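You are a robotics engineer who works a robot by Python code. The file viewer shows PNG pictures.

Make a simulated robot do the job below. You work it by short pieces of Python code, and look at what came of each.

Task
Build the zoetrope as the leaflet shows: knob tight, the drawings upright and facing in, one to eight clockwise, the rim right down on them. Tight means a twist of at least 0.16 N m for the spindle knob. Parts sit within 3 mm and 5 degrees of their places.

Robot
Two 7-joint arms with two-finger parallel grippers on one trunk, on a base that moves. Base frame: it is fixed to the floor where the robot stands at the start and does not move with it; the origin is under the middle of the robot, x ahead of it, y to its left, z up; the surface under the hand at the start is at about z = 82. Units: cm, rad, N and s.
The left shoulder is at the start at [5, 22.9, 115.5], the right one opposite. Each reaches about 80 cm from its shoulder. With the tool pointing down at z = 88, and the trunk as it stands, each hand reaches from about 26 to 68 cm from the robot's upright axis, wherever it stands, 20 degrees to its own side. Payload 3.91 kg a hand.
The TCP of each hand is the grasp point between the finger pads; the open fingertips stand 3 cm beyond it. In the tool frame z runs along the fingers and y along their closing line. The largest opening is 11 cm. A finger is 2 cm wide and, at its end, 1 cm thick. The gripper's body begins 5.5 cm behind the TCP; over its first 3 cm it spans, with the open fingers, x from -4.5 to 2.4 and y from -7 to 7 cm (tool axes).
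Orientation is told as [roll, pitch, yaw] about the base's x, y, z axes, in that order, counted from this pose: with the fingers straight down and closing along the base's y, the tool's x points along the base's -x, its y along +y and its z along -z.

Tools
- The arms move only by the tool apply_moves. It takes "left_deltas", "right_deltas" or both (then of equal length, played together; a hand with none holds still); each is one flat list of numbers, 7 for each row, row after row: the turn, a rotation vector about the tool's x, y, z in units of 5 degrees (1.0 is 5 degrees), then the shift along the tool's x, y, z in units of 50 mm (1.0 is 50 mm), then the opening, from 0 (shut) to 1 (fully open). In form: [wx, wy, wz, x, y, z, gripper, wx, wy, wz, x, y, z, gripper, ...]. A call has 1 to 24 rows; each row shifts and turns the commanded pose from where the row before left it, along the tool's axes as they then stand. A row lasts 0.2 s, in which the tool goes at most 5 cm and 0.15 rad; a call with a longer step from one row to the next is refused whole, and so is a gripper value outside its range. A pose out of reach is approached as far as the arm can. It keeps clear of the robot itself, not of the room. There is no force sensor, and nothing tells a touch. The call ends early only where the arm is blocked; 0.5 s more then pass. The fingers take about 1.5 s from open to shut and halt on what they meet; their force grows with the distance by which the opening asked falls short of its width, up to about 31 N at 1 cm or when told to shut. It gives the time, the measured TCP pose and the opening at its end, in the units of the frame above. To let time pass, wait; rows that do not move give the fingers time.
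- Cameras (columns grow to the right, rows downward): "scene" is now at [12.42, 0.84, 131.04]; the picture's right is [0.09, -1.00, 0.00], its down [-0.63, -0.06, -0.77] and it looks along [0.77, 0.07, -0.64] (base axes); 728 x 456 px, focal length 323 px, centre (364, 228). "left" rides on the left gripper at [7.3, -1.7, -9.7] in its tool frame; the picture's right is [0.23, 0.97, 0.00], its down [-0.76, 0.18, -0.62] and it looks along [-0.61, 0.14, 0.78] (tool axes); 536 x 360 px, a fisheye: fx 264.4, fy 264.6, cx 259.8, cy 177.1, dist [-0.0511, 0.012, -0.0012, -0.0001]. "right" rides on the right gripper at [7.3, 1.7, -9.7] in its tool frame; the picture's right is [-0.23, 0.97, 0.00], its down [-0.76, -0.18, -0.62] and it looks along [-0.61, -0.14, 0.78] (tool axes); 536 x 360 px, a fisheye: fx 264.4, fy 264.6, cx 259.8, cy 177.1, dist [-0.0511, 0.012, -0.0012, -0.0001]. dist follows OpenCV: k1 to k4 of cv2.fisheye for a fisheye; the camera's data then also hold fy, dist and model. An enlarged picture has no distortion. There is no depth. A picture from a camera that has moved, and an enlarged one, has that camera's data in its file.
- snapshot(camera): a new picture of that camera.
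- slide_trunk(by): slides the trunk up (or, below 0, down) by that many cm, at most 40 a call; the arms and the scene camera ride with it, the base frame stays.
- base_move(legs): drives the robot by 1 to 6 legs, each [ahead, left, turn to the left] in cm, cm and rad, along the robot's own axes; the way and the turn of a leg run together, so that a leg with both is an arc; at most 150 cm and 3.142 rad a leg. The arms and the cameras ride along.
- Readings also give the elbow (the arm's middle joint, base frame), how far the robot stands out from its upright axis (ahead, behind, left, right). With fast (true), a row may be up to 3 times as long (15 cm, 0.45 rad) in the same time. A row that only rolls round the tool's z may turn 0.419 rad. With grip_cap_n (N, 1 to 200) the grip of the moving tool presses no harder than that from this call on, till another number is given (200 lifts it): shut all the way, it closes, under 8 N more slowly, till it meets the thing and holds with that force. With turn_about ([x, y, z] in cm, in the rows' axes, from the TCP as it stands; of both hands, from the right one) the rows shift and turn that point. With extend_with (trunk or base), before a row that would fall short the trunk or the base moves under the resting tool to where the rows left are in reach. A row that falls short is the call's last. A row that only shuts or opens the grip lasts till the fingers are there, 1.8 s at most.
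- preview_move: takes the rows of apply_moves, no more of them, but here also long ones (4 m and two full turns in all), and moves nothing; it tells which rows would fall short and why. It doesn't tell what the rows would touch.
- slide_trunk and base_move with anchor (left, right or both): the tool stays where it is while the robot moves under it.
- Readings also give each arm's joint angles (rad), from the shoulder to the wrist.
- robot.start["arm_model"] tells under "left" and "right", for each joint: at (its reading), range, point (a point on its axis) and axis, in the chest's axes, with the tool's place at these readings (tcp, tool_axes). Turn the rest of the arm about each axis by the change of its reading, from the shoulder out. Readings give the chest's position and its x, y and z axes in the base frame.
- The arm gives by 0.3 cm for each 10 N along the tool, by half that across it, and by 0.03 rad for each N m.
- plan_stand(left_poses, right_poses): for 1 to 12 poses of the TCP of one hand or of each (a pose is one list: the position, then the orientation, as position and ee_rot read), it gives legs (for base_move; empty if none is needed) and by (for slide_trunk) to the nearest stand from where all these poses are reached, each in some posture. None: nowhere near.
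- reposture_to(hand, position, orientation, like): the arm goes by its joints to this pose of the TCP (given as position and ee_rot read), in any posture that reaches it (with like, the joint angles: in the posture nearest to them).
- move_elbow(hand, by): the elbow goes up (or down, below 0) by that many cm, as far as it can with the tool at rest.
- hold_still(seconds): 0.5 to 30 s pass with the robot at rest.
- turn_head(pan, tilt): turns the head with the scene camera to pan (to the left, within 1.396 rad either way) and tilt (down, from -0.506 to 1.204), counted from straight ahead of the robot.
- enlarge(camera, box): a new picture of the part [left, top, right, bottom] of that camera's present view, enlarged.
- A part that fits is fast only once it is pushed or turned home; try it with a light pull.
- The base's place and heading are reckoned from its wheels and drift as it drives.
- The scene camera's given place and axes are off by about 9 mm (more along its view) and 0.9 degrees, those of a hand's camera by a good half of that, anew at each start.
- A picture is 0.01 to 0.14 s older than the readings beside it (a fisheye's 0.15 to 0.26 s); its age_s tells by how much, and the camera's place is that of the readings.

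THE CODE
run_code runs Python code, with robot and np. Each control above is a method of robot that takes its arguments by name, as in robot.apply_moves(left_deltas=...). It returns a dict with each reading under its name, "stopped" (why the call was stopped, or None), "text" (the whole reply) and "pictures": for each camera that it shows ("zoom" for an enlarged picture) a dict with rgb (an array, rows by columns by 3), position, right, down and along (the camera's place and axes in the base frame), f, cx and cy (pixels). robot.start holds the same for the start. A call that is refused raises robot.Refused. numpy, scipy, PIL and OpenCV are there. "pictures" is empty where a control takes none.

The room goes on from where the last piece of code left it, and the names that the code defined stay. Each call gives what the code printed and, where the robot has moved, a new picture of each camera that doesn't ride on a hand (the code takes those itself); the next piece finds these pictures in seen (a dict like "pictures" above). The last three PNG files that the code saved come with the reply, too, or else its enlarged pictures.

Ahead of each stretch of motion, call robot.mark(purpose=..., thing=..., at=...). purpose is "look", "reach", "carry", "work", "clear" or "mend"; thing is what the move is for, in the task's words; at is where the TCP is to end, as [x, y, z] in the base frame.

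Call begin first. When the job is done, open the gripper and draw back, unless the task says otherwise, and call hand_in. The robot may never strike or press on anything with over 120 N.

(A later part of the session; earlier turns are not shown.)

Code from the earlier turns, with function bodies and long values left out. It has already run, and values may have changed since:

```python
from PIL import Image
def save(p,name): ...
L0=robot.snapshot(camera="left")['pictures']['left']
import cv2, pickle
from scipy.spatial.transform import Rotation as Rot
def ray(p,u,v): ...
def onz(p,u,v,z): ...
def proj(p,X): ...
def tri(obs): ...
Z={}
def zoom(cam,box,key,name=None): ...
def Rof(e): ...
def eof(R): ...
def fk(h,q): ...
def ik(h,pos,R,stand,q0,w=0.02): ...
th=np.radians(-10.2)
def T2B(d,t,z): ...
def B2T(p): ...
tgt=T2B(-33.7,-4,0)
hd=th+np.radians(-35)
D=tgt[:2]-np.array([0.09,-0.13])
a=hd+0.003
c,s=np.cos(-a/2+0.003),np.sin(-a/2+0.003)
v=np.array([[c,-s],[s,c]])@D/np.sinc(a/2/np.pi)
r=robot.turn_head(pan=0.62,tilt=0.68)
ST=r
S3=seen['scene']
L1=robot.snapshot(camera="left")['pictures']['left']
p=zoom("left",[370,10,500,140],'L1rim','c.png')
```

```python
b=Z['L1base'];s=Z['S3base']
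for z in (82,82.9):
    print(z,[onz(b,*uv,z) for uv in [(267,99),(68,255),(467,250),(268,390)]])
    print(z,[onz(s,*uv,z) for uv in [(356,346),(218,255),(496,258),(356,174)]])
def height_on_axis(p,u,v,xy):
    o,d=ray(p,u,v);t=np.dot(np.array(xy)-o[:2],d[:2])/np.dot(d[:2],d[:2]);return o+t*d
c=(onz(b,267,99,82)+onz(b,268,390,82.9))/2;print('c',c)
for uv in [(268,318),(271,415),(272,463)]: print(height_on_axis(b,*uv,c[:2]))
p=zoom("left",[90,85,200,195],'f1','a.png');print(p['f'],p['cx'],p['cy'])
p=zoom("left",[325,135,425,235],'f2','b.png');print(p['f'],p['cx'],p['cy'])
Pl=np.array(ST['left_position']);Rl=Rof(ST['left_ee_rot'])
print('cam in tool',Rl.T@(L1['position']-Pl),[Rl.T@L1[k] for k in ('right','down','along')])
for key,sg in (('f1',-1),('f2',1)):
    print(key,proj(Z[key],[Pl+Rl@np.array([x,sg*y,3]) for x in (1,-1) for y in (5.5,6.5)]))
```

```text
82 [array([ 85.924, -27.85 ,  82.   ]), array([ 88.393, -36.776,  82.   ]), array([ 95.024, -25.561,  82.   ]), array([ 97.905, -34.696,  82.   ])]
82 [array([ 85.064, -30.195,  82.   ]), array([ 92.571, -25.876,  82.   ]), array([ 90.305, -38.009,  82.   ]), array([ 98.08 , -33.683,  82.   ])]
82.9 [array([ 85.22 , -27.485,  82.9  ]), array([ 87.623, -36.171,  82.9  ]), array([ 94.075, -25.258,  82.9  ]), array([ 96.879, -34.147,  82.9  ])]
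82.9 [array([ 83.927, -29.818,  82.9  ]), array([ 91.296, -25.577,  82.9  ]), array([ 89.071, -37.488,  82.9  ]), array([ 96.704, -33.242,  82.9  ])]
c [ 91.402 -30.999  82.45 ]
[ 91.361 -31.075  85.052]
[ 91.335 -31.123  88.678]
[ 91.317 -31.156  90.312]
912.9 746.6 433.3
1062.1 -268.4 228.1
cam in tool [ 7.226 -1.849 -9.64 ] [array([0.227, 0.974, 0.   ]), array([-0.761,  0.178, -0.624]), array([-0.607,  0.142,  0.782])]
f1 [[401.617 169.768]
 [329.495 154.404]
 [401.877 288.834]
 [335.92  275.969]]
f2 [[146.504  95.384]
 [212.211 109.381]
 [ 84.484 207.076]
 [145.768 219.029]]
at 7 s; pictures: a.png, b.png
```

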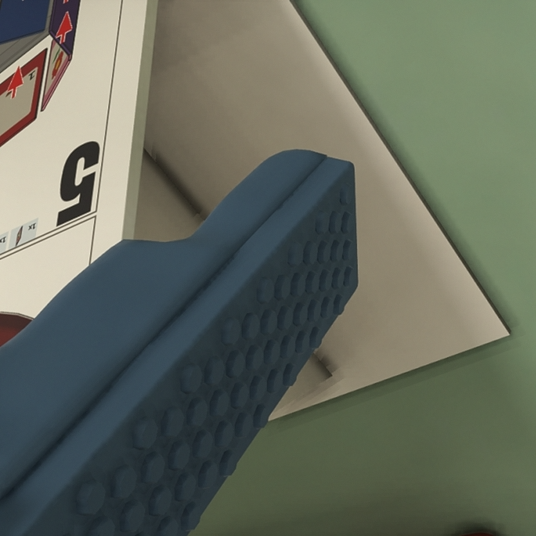

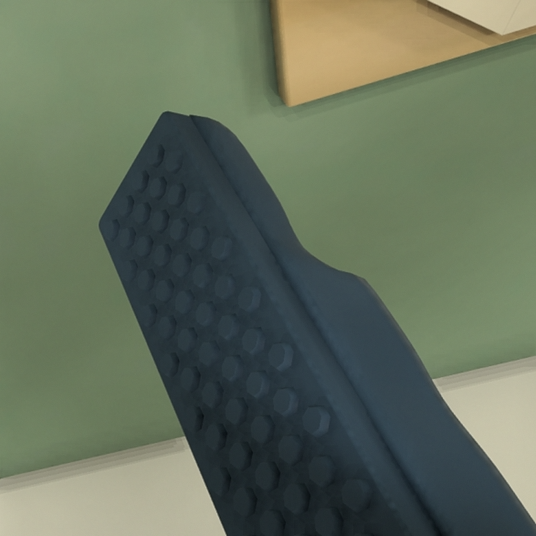

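```python
from scipy.spatial.transform import Slerp
CUR=dict(p=np.array(ST['left_position']),R=Rof(ST['left_ee_rot']),g=1.0)
LOG=[]
def upd(r):
    global ST
    ST=r;CUR['p']=np.array(r['left_position']);CUR['R']=Rof(r['left_ee_rot'])
def path(wps,v=3.5,w=0.12,blend=3.0,start=None,minrows=2,wroll=0.3,ease=True):
    """wps: list of (pos,R,grip[,v]); returns dense poses, one per row"""
    p0,Rr,g0=start if start else (CUR['p'],CUR['R'],CUR['g'])
    P=[np.array(p0,float)];Rs=[Rr];G=[g0];V=[]
    for q in wps:
        P.append(np.array(q[0],float));Rs.append(Rs[-1] if q[1] is None else q[1]);G.append(G[-1] if q[2] is None else q[2]);V.append(q[3] if len(q)>3 else v)
    L=[np.linalg.norm(P[i+1]-P[i]) for i in range(len(V))]
    A=[np.linalg.norm(Rot.from_matrix(Rs[i].T@Rs[i+1]).as_rotvec()) for i in range(len(V))]
    T=[max(L[i]/V[i],A[i]/w,1e-3) for i in range(len(V))];C=np.r_[0,np.cumsum(T)]
    sl=Slerp(C,Rot.from_matrix(np.array(Rs)));P=np.array(P)
    def pos(s):
        x=np.array([np.interp(s,C,P[:,k]) for k in range(3)])
        for i in range(1,len(C)-1):
            h=min(T[i-1]*min(.5,blend/max(L[i-1],1e-6)),T[i]*min(.5,blend/max(L[i],1e-6)))
            if h>1e-6 and abs(s-C[i])<h:
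                a=P[i]-(P[i]-P[i-1])*h/T[i-1];b=P[i]+(P[i+1]-P[i])*h/T[i];u=(s-C[i]+h)/(2*h)
                x=(1-u)**2*a+2*u*(1-u)*P[i]+u*u*b
        return x
    e=min(2.0,C[-1]) if ease else 0
    N=max(minrows,int(np.ceil(C[-1]+e)));tt_=np.linspace(0,1,400);f=min(.5,e/N)
    vel=np.minimum(1,np.minimum(tt_,1-tt_)/f) if f>0 else np.ones(400)
    S=np.r_[0,np.cumsum((vel[1:]+vel[:-1])/2)];S=S/S[-1]*C[-1]
    out=[]
    for k in range(1,N+1):
        s=min(np.interp(k/N,tt_,S),C[-1]);out.append((pos(s),sl(s).as_matrix(),float(np.interp(s,C,G))))
    return out
def rows_of(poses,start=None):
    p,R=(start if start else (CUR['p'],CUR['R']))[:2];rows=[]
    for q,Q,g in poses:
        rows.append([*(Rot.from_matrix(R.T@Q).as_rotvec()/np.radians(5)),*(R.T@(q-p)/5),float(np.clip(g,0,1))]);p,R=q,Q
    return rows
def flat(rows): return [float(x) for r in rows for x in r]
def brief(r):
    print('t',r['t'],'pos',r['left_position'],'rot',r['left_ee_rot'],'grip',r['left_grip_width'],'q',r['left_joint angles'],'elbow',r['left_elbow'],'chest',r['chest position'],'STOP' if r['stopped'] else '',r['stopped'] or '')
def play(rows,quiet=False,**kw):
    for i in range(0,len(rows),24):
        r=robot.apply_moves(left_deltas=flat(rows[i:i+24]),**kw);upd(r);CUR['g']=rows[i:i+24][-1][6];LOG.append(r)
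        extra=[l for l in r['text'].split('\n') if not any(l.startswith(k) for k in ('t:','left_','right_','trunk t','robot x','stands','chest','head'))]
        if extra: print(extra)
        if r['stopped'] or extra: break
    if not quiet: brief(r)
    return r
def prev(rows):
    k=max(1,int(np.ceil(len(rows)/24)))
    return robot.preview_move(left_deltas=flat(rows))['text'] if k==1 else 'long'
def go(wps,check=True,kw={},**a):
    ps=path(wps,**a);rows=rows_of(ps)
    if check:
        sub=ps[::-1][::int(np.ceil(len(ps)/24))][::-1]
        t=robot.preview_move(left_deltas=flat(rows_of(sub)))['text']
        if 'every row is in reach' not in t: print('PREVIEW',t);return None
    r=play(rows,**kw)
    print('rows',len(rows),'err',CUR['p']-ps[-1][0],Rot.from_matrix(CUR['R']@ps[-1][1].T).as_rotvec());return r
def snap(key,name=None):
    r=robot.snapshot(camera="left");p=r['pictures']['left'];p['tp']=CUR['p'].copy();p['tR']=CUR['R'].copy();Z[key]=p
    if name: save(p,name)
    return p
Rb=Rof([0,-0.75,-0.55]);G=np.array([91.3,-31.1,87.5])
pre=G-Rb[:,2]*9.5
print(pre,prev(rows_of(path([(G-Rb[:,2]*1.5,Rb,0.4)]))))
robot.mark(purpose="reach",thing="base with spindle",at=[float(x) for x in G-Rb[:,2]*1.5])
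r=go([(pre,Rb,0.45)])
L2=snap('L2','a.png');print(r['pictures'].keys())
```

```text
[ 85.779 -27.715  94.451] every row is in reach
["left joints allow a turn about the tool's z of: [4.014, -3.84]"]
t 9.9 pos [85.6, -27.79, 94.59] rot [0.002, -0.751, -0.555] grip 4.9 q [1.185, 0.784, -1.145, 1.239, 0.784, -1.026, 0.747] elbow [60.99, 5.62, 107.52] chest [11.44, -5.98, 115.57]  
rows 10 err [-0.179 -0.075  0.139] [ 0.001 -0.002 -0.004]
dict_keys([])
at 10 s; pictures: scene, a.png
```

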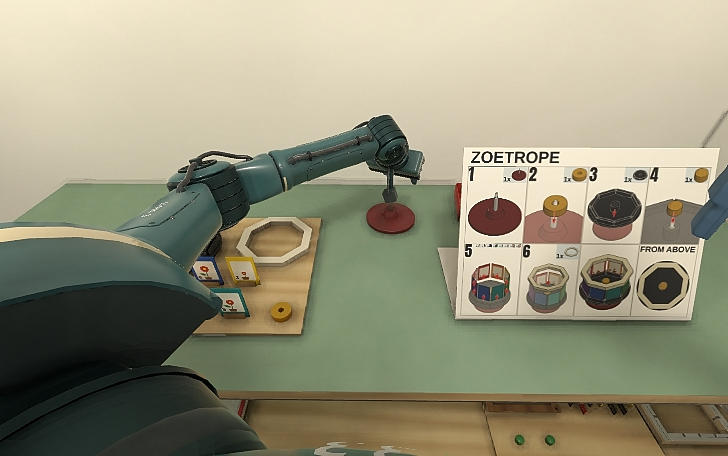

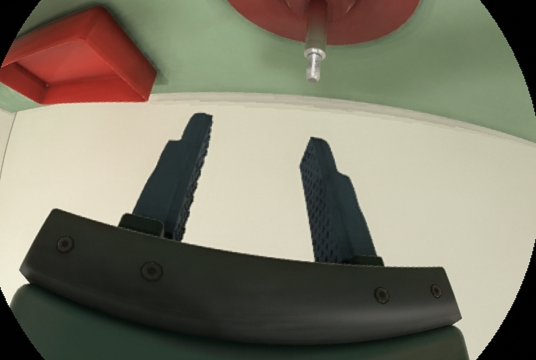

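```python
def play(rows,quiet=False,**kw):
    for i in range(0,len(rows),24):
        r=robot.apply_moves(left_deltas=flat(rows[i:i+24]),**kw);upd(r);CUR['g']=rows[i:i+24][-1][6];LOG.append(r)
        extra=[l for l in r['text'].split('\n') if not any(l.startswith(k) for k in ('t:','left_','right_','trunk t','robot x','stands','chest','head','left joints allow','right joints allow'))]
        if extra: print(extra)
        if r['stopped']: break
    if not quiet: brief(r)
    return r
print(r['text'])
S4=seen['scene']
p=zoom("scene",[345,160,466,236],'S4base','b.png');print(p['f'],p['cx'],p['cy'])
p=zoom("left",[265,0,365,100],'L2base','a.png');print(p['f'],p['cx'],p['cy'])
print({k:v for k,v in L2.items() if k!='rgb'})
```

```text
t: 9.9
left_position: [85.6, -27.79, 94.59]
left_ee_rot: [0.002, -0.751, -0.555]
left_grip_width: 4.9
left_joint angles: [1.185, 0.784, -1.145, 1.239, 0.784, -1.026, 0.747]
left_elbow: [60.99, 5.62, 107.52]
right_position: [32.35, -42.08, 118.54]
right_ee_rot: [-0.002, -0.001, -0.786]
right_grip_width: 11.03
right_joint angles: [2.149, 0.553, -1.593, 1.7, -1.04, 1.777, -1.941]
right_elbow: [5.01, -52.13, 130.67]
left joints allow a turn about the tool's z of: [4.014, -3.84]
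trunk travel left (down, up): [-37.5, 12.8]
robot x, y, heading: [11.27, -5.82, -0.783]
stands out: [71.4, 29.5, 50.3, 43.4]
chest position: [11.44, -5.98, 115.57]
chest axes: [[0.7085, -0.7057, 0.0], [0.7057, 0.7085, -0.0001], [0.0, 0.0001, 1.0]]
head pan, tilt: [0.618, 0.682]
1938.2 115.0 408.0
915.3 17.3 811.9
{'position': array([ 74.46, -23.07,  96.49]), 'right': array([ 0.37 ,  0.916, -0.153]), 'down': array([0.207, 0.079, 0.975]), 'along': array([ 0.906, -0.393, -0.16 ]), 'f': 264.4, 'cx': 259.8, 'cy': 177.1, 'fy': 264.6, 'dist': array([-0.051,  0.012, -0.001, -0.   ]), 'model': 'fisheye', 'age_s': 0.17, 'tp': array([ 85.6 , -27.79,  94.59]), 'tR': array([[-0.621,  0.526,  0.581],
       [ 0.385,  0.851, -0.358],
       [-0.682,  0.001, -0.731]])}
at 10 s; pictures: b.png, a.png
```

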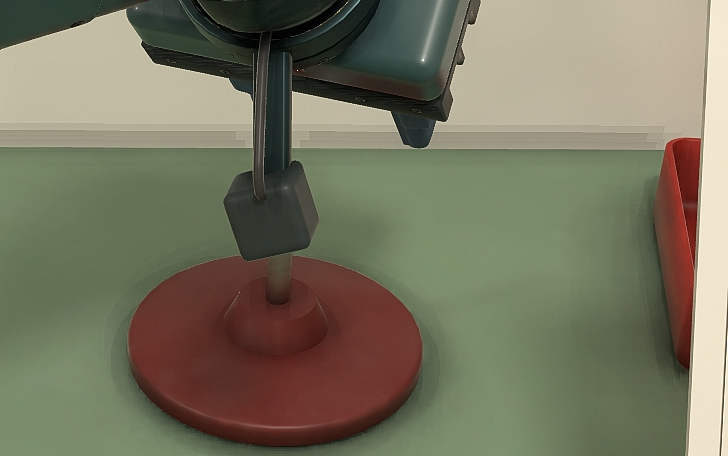

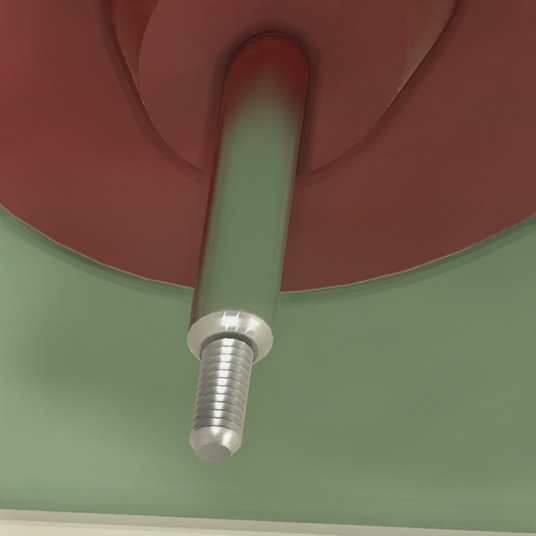

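```python
b=Z['L2base'];s=Z['S4base']
print(tri([(b,268,66),(s,278,296)]))
for z in (84.5,85.05): print(z,onz(b,268,66,z),onz(s,278,296,z))
c=onz(b,268,66,85.05)
for uv in [(230,338),(213,452)]: print(height_on_axis(b,*uv,c[:2]))
for z in (82,82.9): print(z,[onz(s,*uv,z) for uv in [(275,446),(128,345),(423,347),(275,255)]])
for u0,u1,v in [(189,273,338),(190,243,438),(225,310,70)]:
    o,d0=ray(b,u0,v);_,d1=ray(b,u1,v);X=height_on_axis(b,(u0+u1)/2,v,c[:2]);print('dia',np.arccos(d0@d1)*np.linalg.norm(X-o))
```

```text
(array([ 81.754, -25.31 ,  87.633]), [0.4383541804189547, 0.4383541804189613])
84.5 [ 84.549 -25.547  84.5  ] [ 85.798 -26.877  84.5  ]
85.05 [ 84.086 -25.433  85.05 ] [ 85.058 -26.673  85.05 ]
[ 84.078 -25.466  88.874]
[ 84.072 -25.491  90.36 ]
82 [array([ 79.362, -25.38 ,  82.   ]), array([ 86.776, -20.799,  82.   ]), array([ 84.606, -32.953,  82.   ]), array([ 92.231, -28.387,  82.   ])]
82.9 [array([ 78.33 , -25.091,  82.9  ]), array([ 85.608, -20.593,  82.9  ]), array([ 83.478, -32.525,  82.9  ]), array([ 90.963, -28.042,  82.9  ])]
dia 0.9763444531114096
dia 0.6051828082666425
dia 1.041446661030919
at 10 s; pictures: none, as the robot has not moved
```

```python
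Rb=Rof([0,-0.6,-0.55]);G=np.array([84.15,-25.5,87.9]);tg=G-Rb[:,2]*1.6
robot.mark(purpose="reach",thing="base with spindle",at=[float(x) for x in tg])
r=go([(tg+[0,0,3.5],Rb,0.4),(tg,Rb,0.36,1.5)],v=2.5)
L3=snap('L3','a.png')
p=zoom("left",[200,40,360,200],'L3base','b.png');print(p['f'],p['cx'],p['cy'])
p=zoom("scene",[330,160,451,236],'S5base','c.png');print(p['f'],p['cx'],p['cy'])
```

```text
t 11.7 pos [83.5, -25.08, 89.08] rot [0.001, -0.6, -0.546] grip 4.03 q [1.131, 0.824, -1.187, 1.267, 0.883, -1.061, 0.74] elbow [61.1, 7.12, 106.42] chest [11.59, -5.96, 115.36]  
rows 6 err [ 0.12  -0.052 -0.141] [ 0.001 -0.     0.005]
752.3 194.5 466.6
1938.2 205.0 408.0
at 12 s; pictures: scene, a.png, b.png, c.png
```

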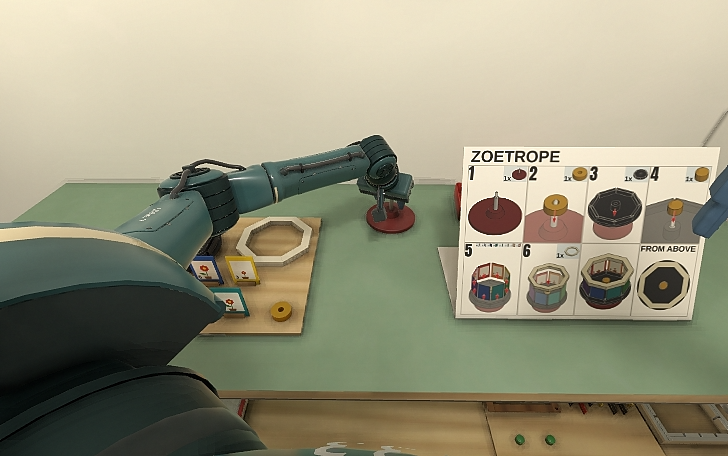

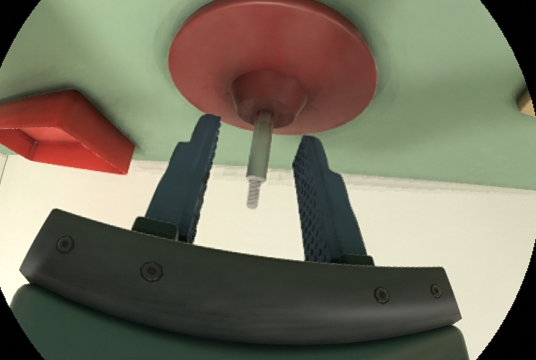

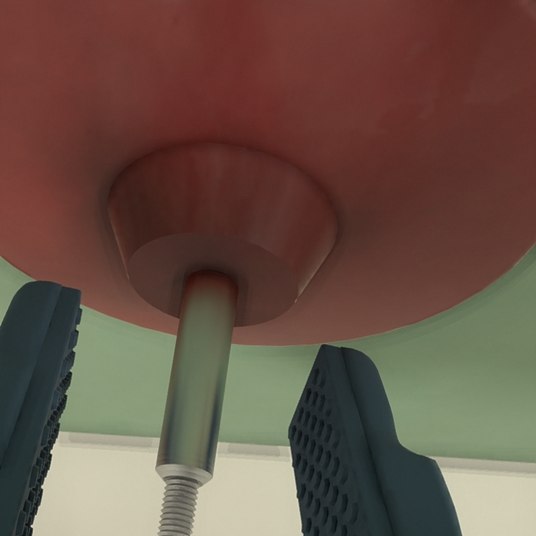

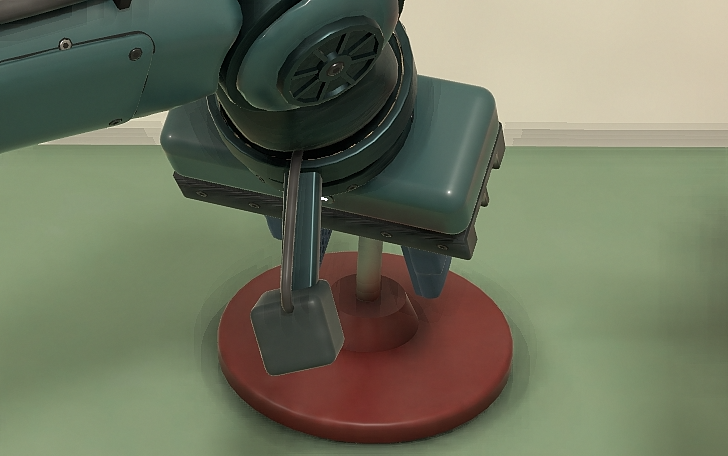

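```python
b2=Z['L2base'];b3=Z['L3base']
for nm,o in [('foot',[(b2,268,68),(b3,211,281)]),('shoulder',[(b2,230,338),(b3,184,473)]),('tip',[(b2,213,452),(L3,252,207.5)])]:
    X,e=tri(o);print(nm,X,e,'tool',CUR['R'].T@(X-CUR['p']))
```

```text
foot [ 83.386 -25.259  85.91 ] [0.0008314141703906184, 0.0008314141704022998] tool [ 1.794 -0.215  2.613]
shoulder [ 83.345 -25.267  89.467] [0.017629548534251076, 0.017629548534247093] tool [-0.189 -0.24  -0.34 ]
tip [ 83.45  -25.321  90.766] [0.014740767990201957, 0.014740767990212521] tool [-1.02  -0.231 -1.346]
at 12 s; pictures: none, as the robot has not moved
```

```python
def grip(g,cap=None):
    kw={} if cap is None else {'grip_cap_n':cap}
    return play([[0,0,0,0,0,0,g]],**kw)
fw=np.array([np.cos(-0.55),np.sin(-0.55),0])
Pg=CUR['p']-0.6*fw+[0,0,0.3]
r=go([(Pg,Rb,0.2)],v=1.0)
grip(0.0)
Pg=CUR['p'].copy();Rg=CUR['R'].copy()
snap('L4');zoom("left",[200,40,360,200],'L4base','a.png')
robot.mark(purpose="carry",thing="base with spindle",at=[float(x) for x in T2B(17.5,-3,Pg[2])])
r=go([(Pg+[0,0,2.5]-1.0*fw,Rb,0)],v=1.5)
snap('L5','c.png');zoom("left",[200,40,360,200],'L5base','b.png')
```

```text
t 12.6 pos [82.9, -24.64, 89.28] rot [0.003, -0.6, -0.557] grip 2.19 q [1.126, 0.846, -1.182, 1.309, 0.883, -1.072, 0.747] elbow [61.2, 8.04, 106.74] chest [11.59, -5.96, 115.36]  
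rows 2 err [-0.088  0.126 -0.1  ] [ 0.002 -0.001 -0.005]
t 13.3 pos [82.99, -24.57, 89.4] rot [0.001, -0.601, -0.554] grip 0.97 q [1.124, 0.846, -1.182, 1.307, 0.885, -1.07, 0.745] elbow [61.17, 8.01, 106.37] chest [11.6, -5.94, 115.36]  
t 15.2 pos [82.1, -24.25, 91.86] rot [-0.001, -0.599, -0.543] grip 0.97 q [1.147, 0.883, -1.162, 1.395, 0.89, -1.141, 0.778] elbow [60.95, 8.94, 107.26] chest [11.63, -6.07, 115.44]  
rows 4 err [-0.037 -0.203 -0.04 ] [-0.     0.001  0.006]
at 15 s; pictures: scene, a.png, c.png, b.png
```

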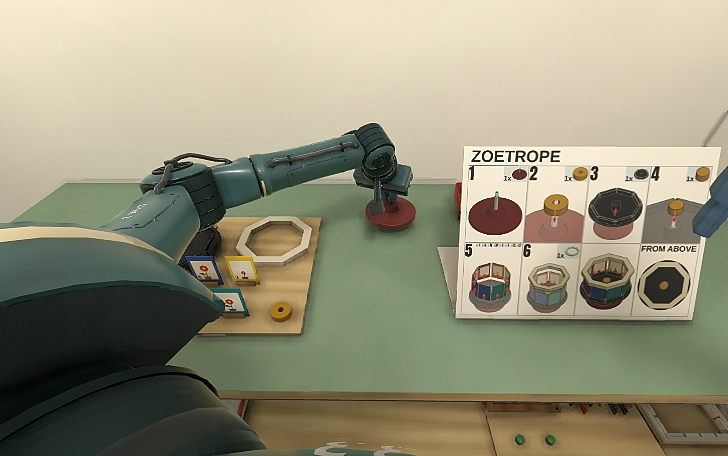

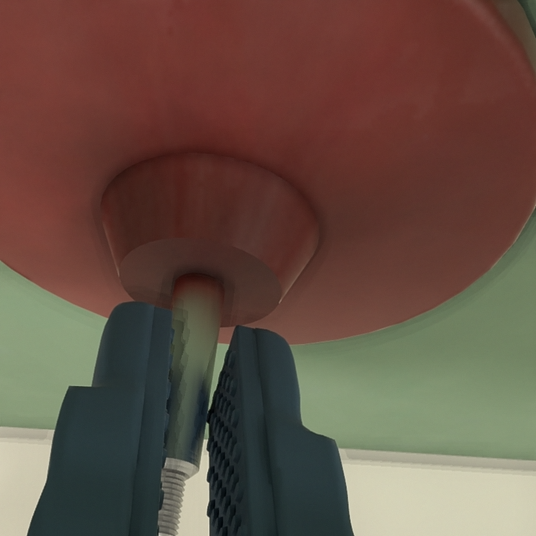

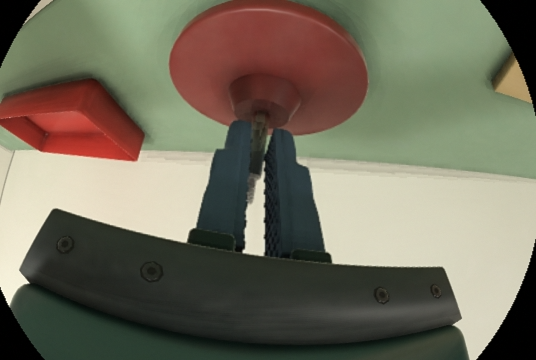

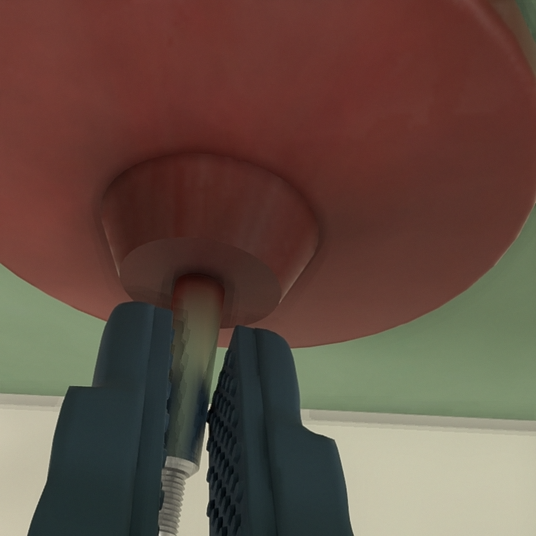

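```python
CMD=dict(p=CUR['p']-np.array([0,-0.08,-0.02]),R=Rof(np.array(ST['left_ee_rot'])-[-0.001,0,0.005]),g=0.0)
RES=[]
def play(rows,quiet=False,**kw):
    for i in range(0,len(rows),24):
        ch=rows[i:i+24]
        r=robot.apply_moves(left_deltas=flat(ch),**kw);upd(r);LOG.append(r)
        for w in ch:
            CMD['p']=CMD['p']+CMD['R']@np.array(w[3:6])*5;CMD['R']=CMD['R']@Rot.from_rotvec(np.array(w[:3])*np.radians(5)).as_matrix();CMD['g']=w[6]
        e=np.r_[CUR['p']-CMD['p'],Rot.from_matrix(CUR['R']@CMD['R'].T).as_rotvec()];RES.append((CMD['p'].copy(),e))
        extra=[l for l in r['text'].split('\n') if not any(l.startswith(k) for k in ('t:','left_','right_','trunk t','robot x','stands','chest','head','left joints allow','right joints allow'))]
        if extra: print(extra)
        if r['stopped'] or extra: print('CUT SHORT');break
    if not quiet: brief(r);print('   cmd',CMD['p'],'res',e)
    return r
def st0(): return (CMD['p'].copy(),CMD['R'].copy(),CMD['g'])
def go(wps,check=True,kw={},quiet=False,**a):
    ps=path(wps,start=st0(),**a);rows=rows_of(ps,st0())
    if check:
        sub=ps[::-1][::int(np.ceil(len(ps)/24))][::-1]
        t=robot.preview_move(left_deltas=flat(rows_of(sub,st0())))['text']
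        if 'every row is in reach' not in t: raise RuntimeError('PREVIEW '+t)
    return play(rows,quiet=quiet,**kw)
def tag(p):
    p['tp']=CUR['p'].copy();p['tR']=CUR['R'].copy();p['cp']=CMD['p'].copy();p['cR']=CMD['R'].copy();p['gw']=ST['left_grip_width'];p['k']=len(LOG);return p
def snap(key,name=None,cam="left"):
    p=tag(robot.snapshot(camera=cam)['pictures'][cam]);p['cam']=cam;Z[key]=p
    if name: save(p,name)
    return p
def zoom(cam,box,key,name=None):
    r=robot.enlarge(camera=cam,box=[int(round(b)) for b in box]); p=tag(r['pictures']['zoom']);p['cam']=cam; Z[key]=p
    if name: save(p,name)
    return p
Rw=Rof([0,-0.6,-0.45]);fw=np.array([np.cos(-0.45),np.sin(-0.45),0])
Wp=T2B(17.5,-3,0);tg=Wp-0.7*fw+[0,0,89.3]
r=go([(tg+[0,0,2.6],Rw,0),(tg,Rw,0,0.9)],v=3.5,blend=2)
snap('L6','a.png');zoom("left",[200,40,360,200],'L6base','b.png');print(Wp)
```

```text
t 17.8 pos [61.68, -13.96, 89.49] rot [-0.003, -0.602, -0.454] grip 0.98 q [0.869, 1.227, -1.211, 2.318, 0.595, -1.408, 1.464] elbow [58.24, 20.19, 108.14] chest [11.55, -6.03, 115.38]  
   cmd [ 61.63  -13.946  89.3  ] res [ 0.05  -0.014  0.19  -0.003 -0.001 -0.006]
[ 62.26  -14.251   0.   ]
at 18 s; pictures: scene, a.png, b.png
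```

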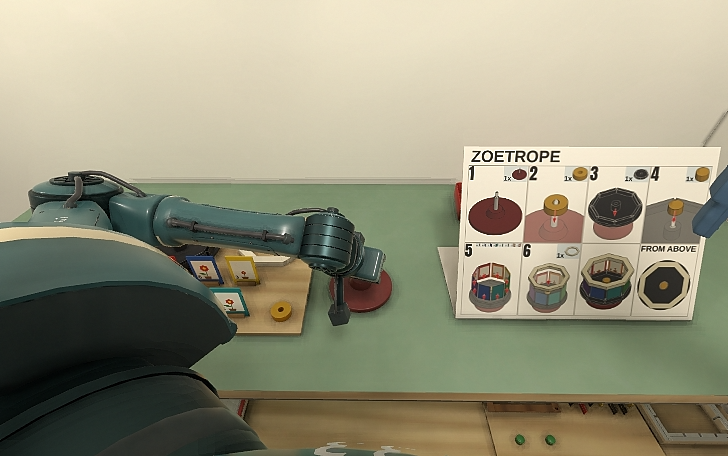

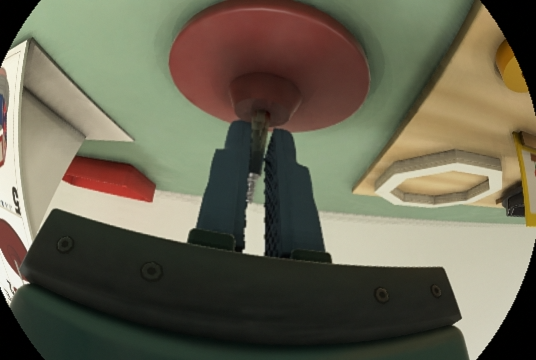

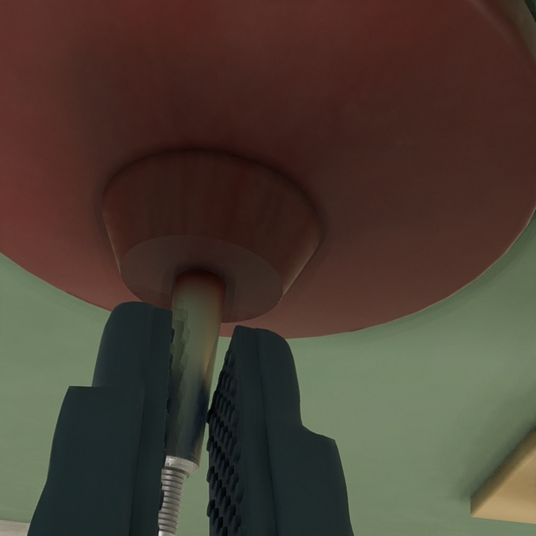

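```python
robot.mark(purpose="clear",thing="base with spindle",at=[float(x) for x in CMD['p']+[0,0,6]])
grip(0.3)
snap('A0')
zoom("left",[200,60,340,220],'A0sp');zoom("left",[330,120,440,230],'A0tr');zoom("left",[60,70,170,180],'A0lf');zoom("left",[160,0,380,160],'A0b')
YC=th-np.pi/2;Rc=Rof([0,0,YC])
robot.mark(purpose="reach",thing="spacer",at=[59.2,-0.2,86.9])
p0=CMD['p']
r=go([(p0+[-0.5,0.3,5.5],Rof([0,-0.5,-0.5]),0.4),(np.array([60.5,-6,97.5]),Rof([0,-0.15,-1.2]),0.48),(np.array([59.2,-0.2,95]),Rc,0.48)],v=3,w=0.135)
snap('A1','a.png')
```

```text
t 19.2 pos [61.58, -13.91, 89.2] rot [-0.001, -0.602, -0.445] grip 3.27 q [0.864, 1.218, -1.213, 2.311, 0.588, -1.414, 1.473] elbow [58.02, 20.01, 107.93] chest [11.58, -6.07, 115.38]  
   cmd [ 61.63  -13.946  89.3  ] res [-0.05   0.036 -0.1   -0.002 -0.001  0.004]
t 22.5 pos [59.2, -0.34, 95.07] rot [-0.003, -0.007, -1.747] grip 5.27 q [1.005, 1.663, -1.087, 2.285, 1.56, -1.473, -0.33] elbow [52.89, 29.03, 116.91] chest [11.6, -5.9, 115.44]  
   cmd [59.2 -0.2 95. ] res [ 0.    -0.14   0.07  -0.006  0.004  0.002]
at 22 s; pictures: scene, a.png
```

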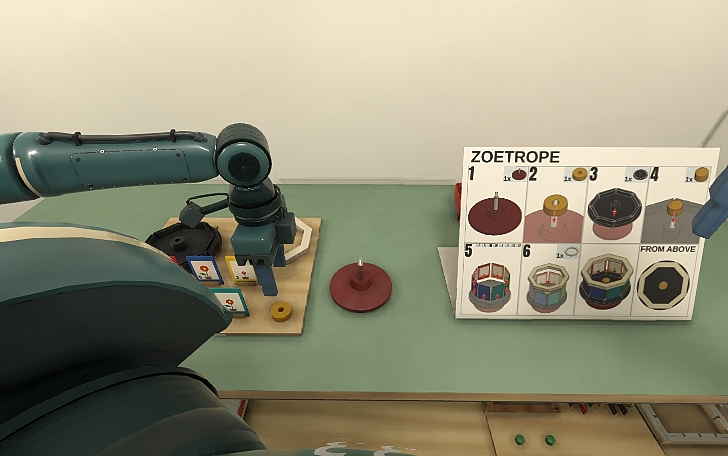

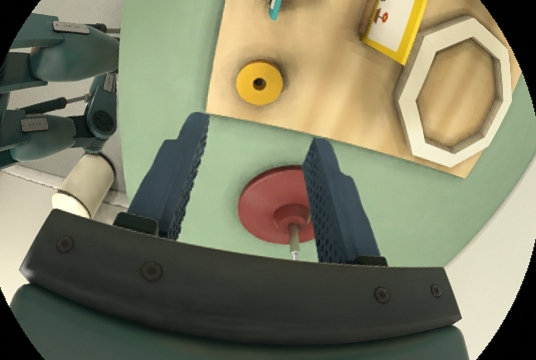

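```python
import time
from PIL import ImageDraw
VIEW={}
def mosaic(key,cam="left",region=None):
    t0=time.time();full=snap(key,cam=cam);tiles=[]
    if cam=="left":
        reg=region or [60,0,500,270];nx=int(np.ceil((reg[2]-reg[0])/75));ny=int(np.ceil((reg[3]-reg[1])/70));sx=sy=89
    else:
        reg=region or [230,200,470,340];nx=int(np.ceil((reg[2]-reg[0])/115));ny=int(np.ceil((reg[3]-reg[1])/70));sx,sy=122,76
    for x in (np.linspace(reg[0],reg[2]-sx,nx) if nx>1 else [reg[0]]):
        for y in (np.linspace(reg[1],reg[3]-sy,ny) if ny>1 else [reg[1]]):
            try: tiles.append(robot.enlarge(camera=cam,box=[int(x),int(y),int(x+sx),int(y+sy)])['pictures']['zoom'])
            except Exception as e: print('tile',x,y,e)
    VIEW[key]=dict(full=full,tiles=tiles,cam=cam);return time.time()-t0
def camM(p): return np.stack([p['right'],p['down'],p['along']],1)
def intr_proj(p,c):
    q=dict(p);q['position']=np.zeros(3);q['right'],q['down'],q['along']=np.eye(3);return proj(q,c)
def sample(key,C):
    """colours for camera-frame directions C (N,3), from the sharpest tile"""
    V=VIEW[key];out=np.zeros((len(C),3),np.float32);best=np.zeros(len(C))
    for p in [V['full']]+V['tiles']:
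        uv=intr_proj(p,C);h,w=p['rgb'].shape[:2]
        m=np.minimum(np.minimum(uv[:,0],w-1-uv[:,0]),np.minimum(uv[:,1],h-1-uv[:,1]))
        ok=(m>=0.5)&((C[:,2]>0.05)|(p.get('model')=='fisheye'));sc=p['f']*(0.2 if p is V['full'] else 1)*np.where(ok,1,0)
        s=sc>best
        if s.any():
            from scipy.ndimage import map_coordinates
            out[s]=np.stack([map_coordinates(p['rgb'][:,:,k].astype(np.float32),[uv[s,1]+PO,uv[s,0]+PO],order=1,mode='nearest') for k in range(3)],1);best[s]=sc[s]
    return out
PO=0.0
def pose_nom(key):
    p=VIEW[key]['full'];return np.array(p['position'],float),camM(p)
POSE=pose_nom
def vcam(key,X,span,size=700,up=None):
    o,M=POSE(key);a=np.array(X,float)-o;dist=np.linalg.norm(a);a/=dist
    u=np.array([0,0,1.]) if up is None else np.array(up,float)
    rt=np.cross(a,u);rt/=np.linalg.norm(rt);dn=np.cross(a,rt);f=size*dist/span
    B=M.T@np.stack([rt,dn,a],1)
    g=(np.arange(size)-size/2)/f;U,Vv=np.meshgrid(g,g);C=np.stack([U.ravel(),Vv.ravel(),np.ones(U.size)],1)@B.T
    return dict(rgb=sample(key,C).reshape(size,size,3).clip(0,255).astype(np.uint8),position=o,right=rt,down=dn,along=a,f=f,cx=size/2,cy=size/2,B=B,key=key)
def show(p,name,pts=None,lines=None,grid=True,gain=1.0,gamma=1.0):
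    a=(255*np.clip(p['rgb']/255.*gain,0,1)**gamma).astype(np.uint8);im=Image.fromarray(a);d=ImageDraw.Draw(im);w,h=im.size
    if grid:
        for x in range(0,w,50): d.line([x,0,x,6],fill=(255,255,0));d.text((x+2,6),str(x),fill=(255,255,0)) if x%100==0 else None
        for y in range(0,h,50): d.line([0,y,6,y],fill=(255,255,0));d.text((8,y-4),str(y),fill=(255,255,0)) if y%100==0 and y else None
    if pts is not None:
        for u,v in proj(p,pts): d.line([u-5,v,u+5,v],fill=(0,255,255));d.line([u,v-5,u,v+5],fill=(0,255,255))
    for l in (lines or []):
        for u,v in proj(p,l): d.point([u,v],fill=(0,255,255))
    if name: im.save(name)
    return im
print(mosaic('A1'),mosaic('SA1','scene'))
VIEW['A0']=dict(full=Z['A0'],tiles=[Z[k] for k in ('A0sp','A0tr','A0lf','A0b')],cam='left')
v1=vcam('A1',[59.2,-0.2,84.5],7);show(v1,'a.png')
v2=vcam('A1',[62.3,-14.2,86],16);show(v2,'b.png')
v3=vcam('A1',[78,0,84],26);show(v3,'c.png')
```

```text
22.792413234710693 6.164719104766846
at 22 s; pictures: a.png, b.png, c.png
```

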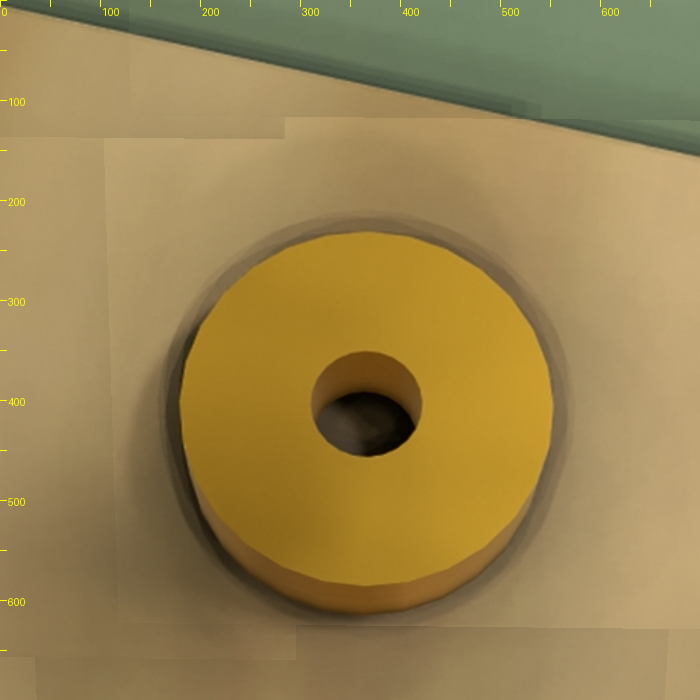

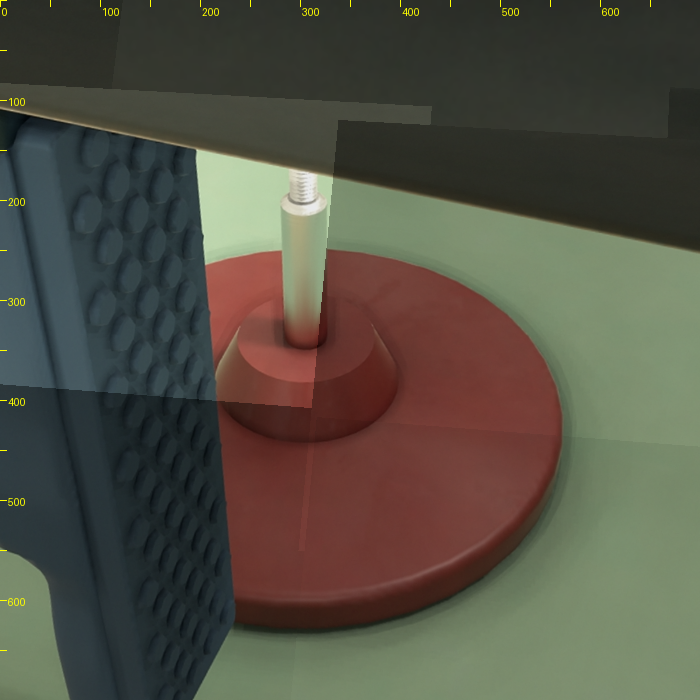

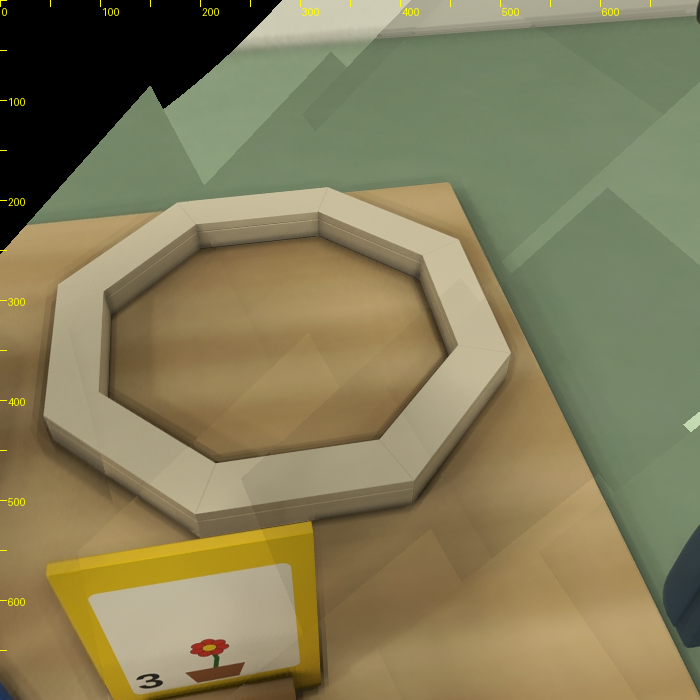

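```python
from scipy.ndimage import map_coordinates
def equalize(key):
    V=VIEW[key];F=V['full']['rgb'].astype(np.float32)
    for p in V['tiles']:
        if 'gain' in p: continue
        h,w=p['rgb'].shape[:2];U,Vv=np.meshgrid(np.arange(8,w-8,8),np.arange(8,h-8,8));U=U.ravel();Vv=Vv.ravel()
        C=np.stack([(U-p['cx'])/p['f'],(Vv-p['cy'])/p['f'],np.ones(len(U))],1);uv=intr_proj(V['full'],C)
        ok=(uv[:,0]>1)&(uv[:,1]>1)&(uv[:,0]<F.shape[1]-2)&(uv[:,1]<F.shape[0]-2)
        T=cv2.blur(p['rgb'].astype(np.float32),(7,7))[Vv[ok],U[ok]];A=np.stack([map_coordinates(F[:,:,k],[uv[ok,1],uv[ok,0]],order=1) for k in range(3)],1)
        m=(T.max(1)<245)&(T.min(1)>15)&(A.min(1)>10)
        p['gain']=np.median(A[m]/T[m],0) if m.sum()>20 else np.ones(3)
        p['f32']=p['rgb'].astype(np.float32)*p['gain'].astype(np.float32)
    V['full']['f32']=F
def sample(key,C):
    V=VIEW[key];equalize(key) if 'f32' not in V['full'] or any('f32' not in p for p in V['tiles']) else None
    N=len(C);out=np.zeros((N,3),np.float32);ws=np.zeros(N)
    for p in [V['full']]+V['tiles']:
        uv=intr_proj(p,C);h,w=p['rgb'].shape[:2]
        m=np.minimum(np.minimum(uv[:,0],w-1-uv[:,0]),np.minimum(uv[:,1],h-1-uv[:,1]))
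        s=(m>=0.5)&((C[:,2]>0.05)|(p.get('model')=='fisheye'))
        if s.any():
            wt=(1e-7 if p is V['full'] else (p['f']/1000)**4)*np.clip(m[s]/30,0.01,1)**2
            out[s]+=wt[:,None]*np.stack([map_coordinates(p['f32'][:,:,k],[uv[s,1]+PO,uv[s,0]+PO],order=1,mode='nearest') for k in range(3)],1);ws[s]+=wt
    return out/np.maximum(ws,1e-20)[:,None]
tagp=lambda p,tp,tR:p.update(tp=np.array(tp),tR=tR)
tagp(L1,[66.22,-18.09,105.79],Rof([0,0,-0.782]))
VIEW['L1']=dict(full=L1,tiles=[Z[k] for k in ('L1base','L1rim','f1','f2')],cam='left')
VIEW['L2']=dict(full=L2,tiles=[Z['L2base']],cam='left');VIEW['L3']=dict(full=L3,tiles=[Z['L3base']],cam='left')
VC={}
VC['a']=vcam('A0',[78,0,84],26);show(VC['a'],'a.png')
VC['b']=vcam('L1',[72,0,84],40);show(VC['b'],'b.png')
VC['c']=vcam('SA1',[68,-7,84],36);show(VC['c'],'c.png')
```

```text
at 22 s; pictures: a.png, b.png, c.png
```

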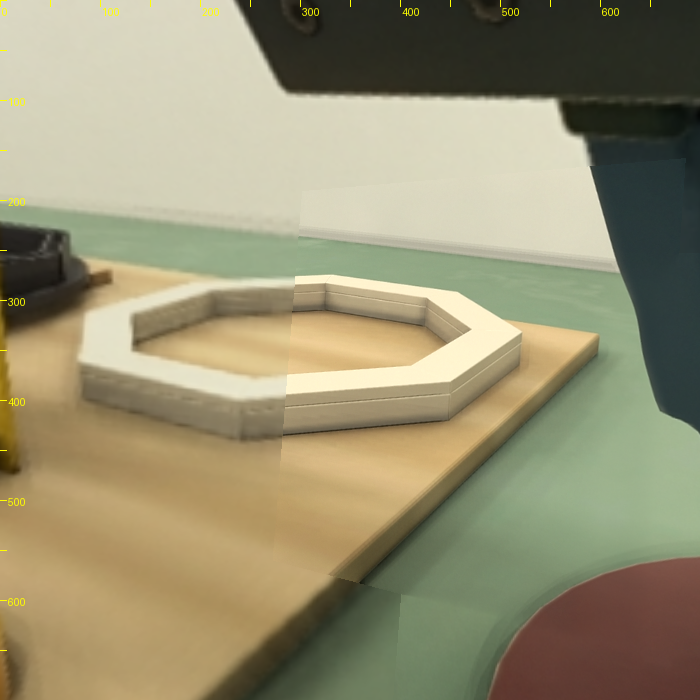

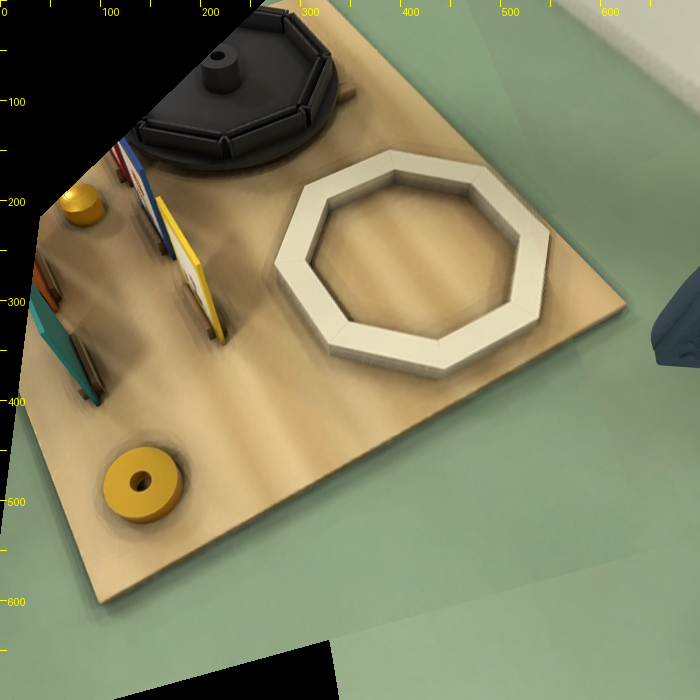

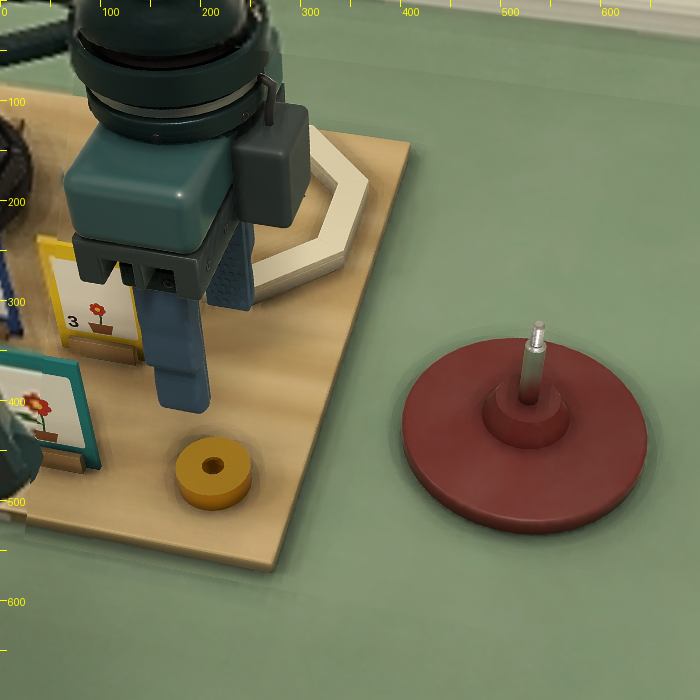

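```python
VC['d']=vcam('A0',[63,-14.2,88],9);show(VC['d'],'a.png')
VC['e']=vcam('A1',[54.6,-3.4,83.5],5,size=350);VC['f']=vcam('A0',[72.7,-34.5,82.5],8,size=350);VC['g']=vcam('L1',[72.7,-34.5,82.5],8,size=350);VC['h']=vcam('SA1',[72.7,-34.5,82.5],10,size=350)
def sheet(ims,name,nx=2):
    w,h=ims[0].size;S=Image.new('RGB',(w*nx,h*int(np.ceil(len(ims)/nx))))
    for i,im in enumerate(ims): S.paste(im,(w*(i%nx),h*(i//nx)))
    S.save(name)
sheet([show(VC[k],None) for k in 'efgh'],'b.png')
VC['i']=vcam('L2',[83.5,-25.3,88.5],7);show(VC['i'],'c.png')
```

```text
at 22 s; pictures: a.png, b.png, c.png
```

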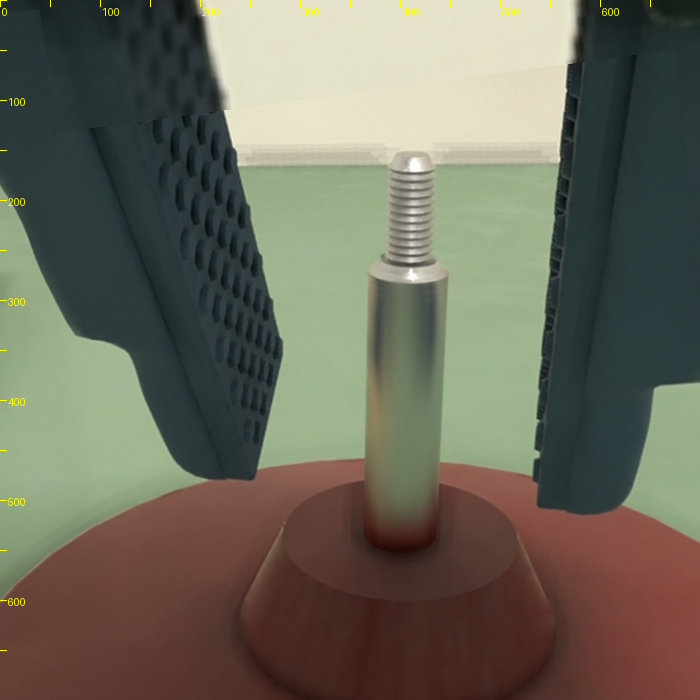

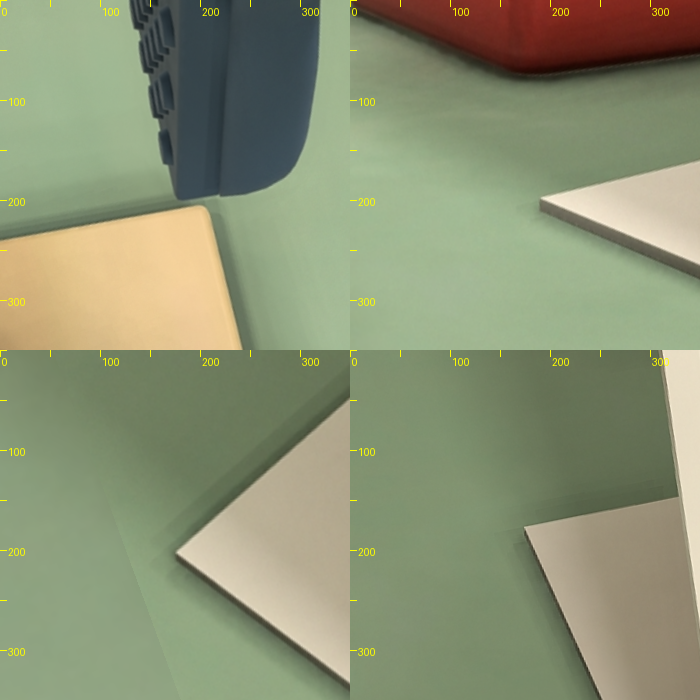

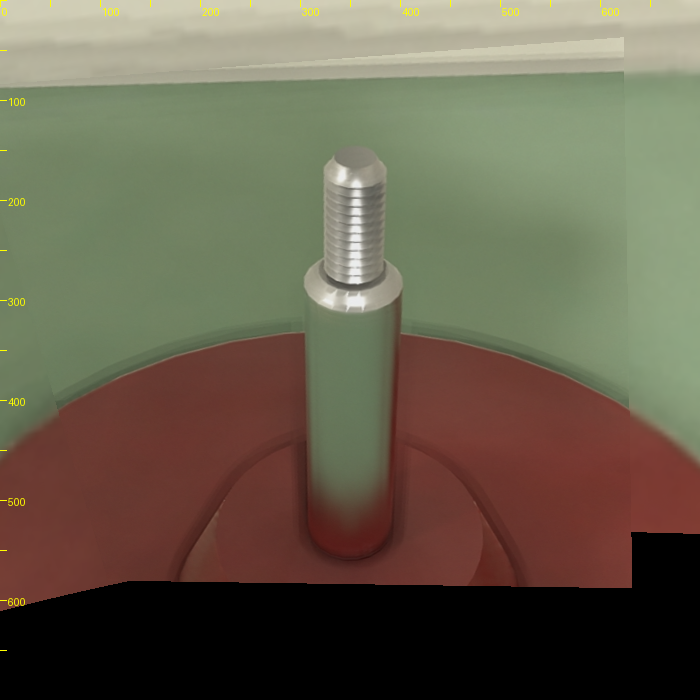

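```python
tagp(L0,robot.start['left_position'],Rof(robot.start['left_ee_rot']))
for k,p in [('L0',L0),('L1',L1)]+[(k,Z[k]) for k in ('L2','L3','L4','L5','L6','A0','A1')]:
    s=f"{k} read {p['tR'].T@(p['position']-p['tp'])} {Rot.from_matrix(p['tR'].T@camM(p)).as_rotvec()}"
    if 'cp' in p: s+=f" cmd {p['cR'].T@(p['position']-p['cp'])} {Rot.from_matrix(p['cR'].T@camM(p)).as_rotvec()}"
    print(s)
for p in (S3,S4,VIEW['SA1']['full']): print(p['position'],p['along'],p['right'])
```

```text
L0 read [ 7.39  -1.65  -9.551] [-0.569 -0.45   1.286]
L1 read [ 7.226 -1.849 -9.64 ] [-0.568 -0.451  1.287]
L2 read [ 7.443 -1.84  -9.55 ] [-0.566 -0.447  1.288]
L3 read [ 7.263 -1.795 -9.72 ] [-0.569 -0.45   1.287]
L4 read [ 7.319 -1.812 -9.627] [-0.566 -0.448  1.288]
L5 read [ 7.408 -1.664 -9.729] [-0.568 -0.449  1.289]
L6 read [ 7.382 -1.836 -9.641] [-0.569 -0.452  1.287] cmd [ 7.258 -1.752 -9.764] [-0.565 -0.458  1.289]
A0 read [ 7.264 -1.938 -9.733] [-0.567 -0.451  1.288] cmd [ 7.382 -1.975 -9.667] [-0.571 -0.45   1.284]
A1 read [ 7.224 -1.805 -9.675] [-0.567 -0.449  1.289] cmd [ 7.151 -1.764 -9.7  ] [-0.57  -0.456  1.285]
[ 23.02  -9.6  131.1 ] [ 0.766 -0.128 -0.63 ] [-0.165 -0.986  0.   ]
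[ 23.02  -9.59 131.14] [ 0.766 -0.128 -0.63 ] [-0.165 -0.986  0.   ]
[ 23.02  -9.6  131.05] [ 0.766 -0.128 -0.63 ] [-0.165 -0.986  0.   ]
at 22 s; pictures: none, as the robot has not moved
```

```python
OBS=[] # (view,landmark,dir in camera frame,sigma rad)
def dcam(v,u,w):
    if 'B' in v: d=v['B']@np.array([(u-v['cx'])/v['f'],(w-v['cy'])/v['f'],1])
    else: d=camM(v).T@ray(v,u,w)[1]
    return d/np.linalg.norm(d)
def ob(v,name,u,w,px=1.5,key=None): OBS.append((key or v['key'],name,dcam(v,u,w),max(px/v['f'],0.0006)))
o1=[(177,203),(328,187),(459,239),(511,352),(413,482),(195,514),(44,415),(58,285)];i1=[(197,224),(319,212),(422,255),(458,345),(379,439),(216,463),(99,392),(104,292)]
LM={}
for k in range(8):
    ob(v3,f'ro{k}',*o1[k]);ob(v3,f'ri{k}',*i1[k]);LM[f'ro{k}']=onz(v3,*o1[k],84.7);LM[f'ri{k}']=onz(v3,*i1[k],84.7)
def near(v,uv,pre):
    X=onz(v,*uv,84.7);ks=[k for k in LM if k.startswith(pre)];k=min(ks,key=lambda k:np.linalg.norm(LM[k]-X));return k
for uv in [(390,150),(486,167),(550,233),(539,321),(442,371),(330,346),(275,263),(305,186)]: ob(VC['b'],near(VC['b'],uv,'ro'),*uv,px=2)
for uv in [(394,170),(472,184),(520,236),(510,303),(436,340),(350,320),(309,259),(329,199)]: ob(VC['b'],near(VC['b'],uv,'ri'),*uv,px=2)
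for k,uv in dict(ro1=(331,275),ro2=(457,292),ro3=(521,331),ro4=(449,381),ri1=(324,283),ri2=(427,298),ri3=(471,329),ri4=(411,366)).items():
    print(k,proj(VC['a'],LM[k]),uv)
for uv in [(312,124),(369,183),(342,256)]: print(near(VC['c'],uv,'ro'),onz(VC['c'],*uv,84.7))
print({k:LM[k] for k in LM if k[1]=='o'})
```

```text
ro1 [[473.554 284.846]] (331, 275)
ro2 [[539.23  322.263]] (457, 292)
ro3 [[468.944 369.754]] (521, 331)
ro4 [[256.329 387.429]] (449, 381)
ri1 [[442.771 290.798]] (324, 283)
ri2 [[488.251 320.444]] (427, 298)
ri3 [[428.314 355.596]] (471, 329)
ri4 [[273.955 367.317]] (411, 366)
ro1 [86.285 -3.617 84.7  ]
ro2 [80.779 -7.365 84.7  ]
ro3 [74.392 -6.193 84.7  ]
{'ro0': array([88.562,  4.215, 84.7  ]), 'ro1': array([87.429, -2.438, 84.7  ]), 'ro2': array([81.888, -6.296, 84.7  ]), 'ro3': array([75.249, -5.126, 84.7  ]), 'ro4': array([71.311,  0.415, 84.7  ]), 'ro5': array([72.511,  6.951, 84.7  ]), 'ro6': array([78.03 , 10.812, 84.7  ]), 'ro7': array([84.678,  9.7  , 84.7  ])}
at 22 s; pictures: none, as the robot has not moved
```

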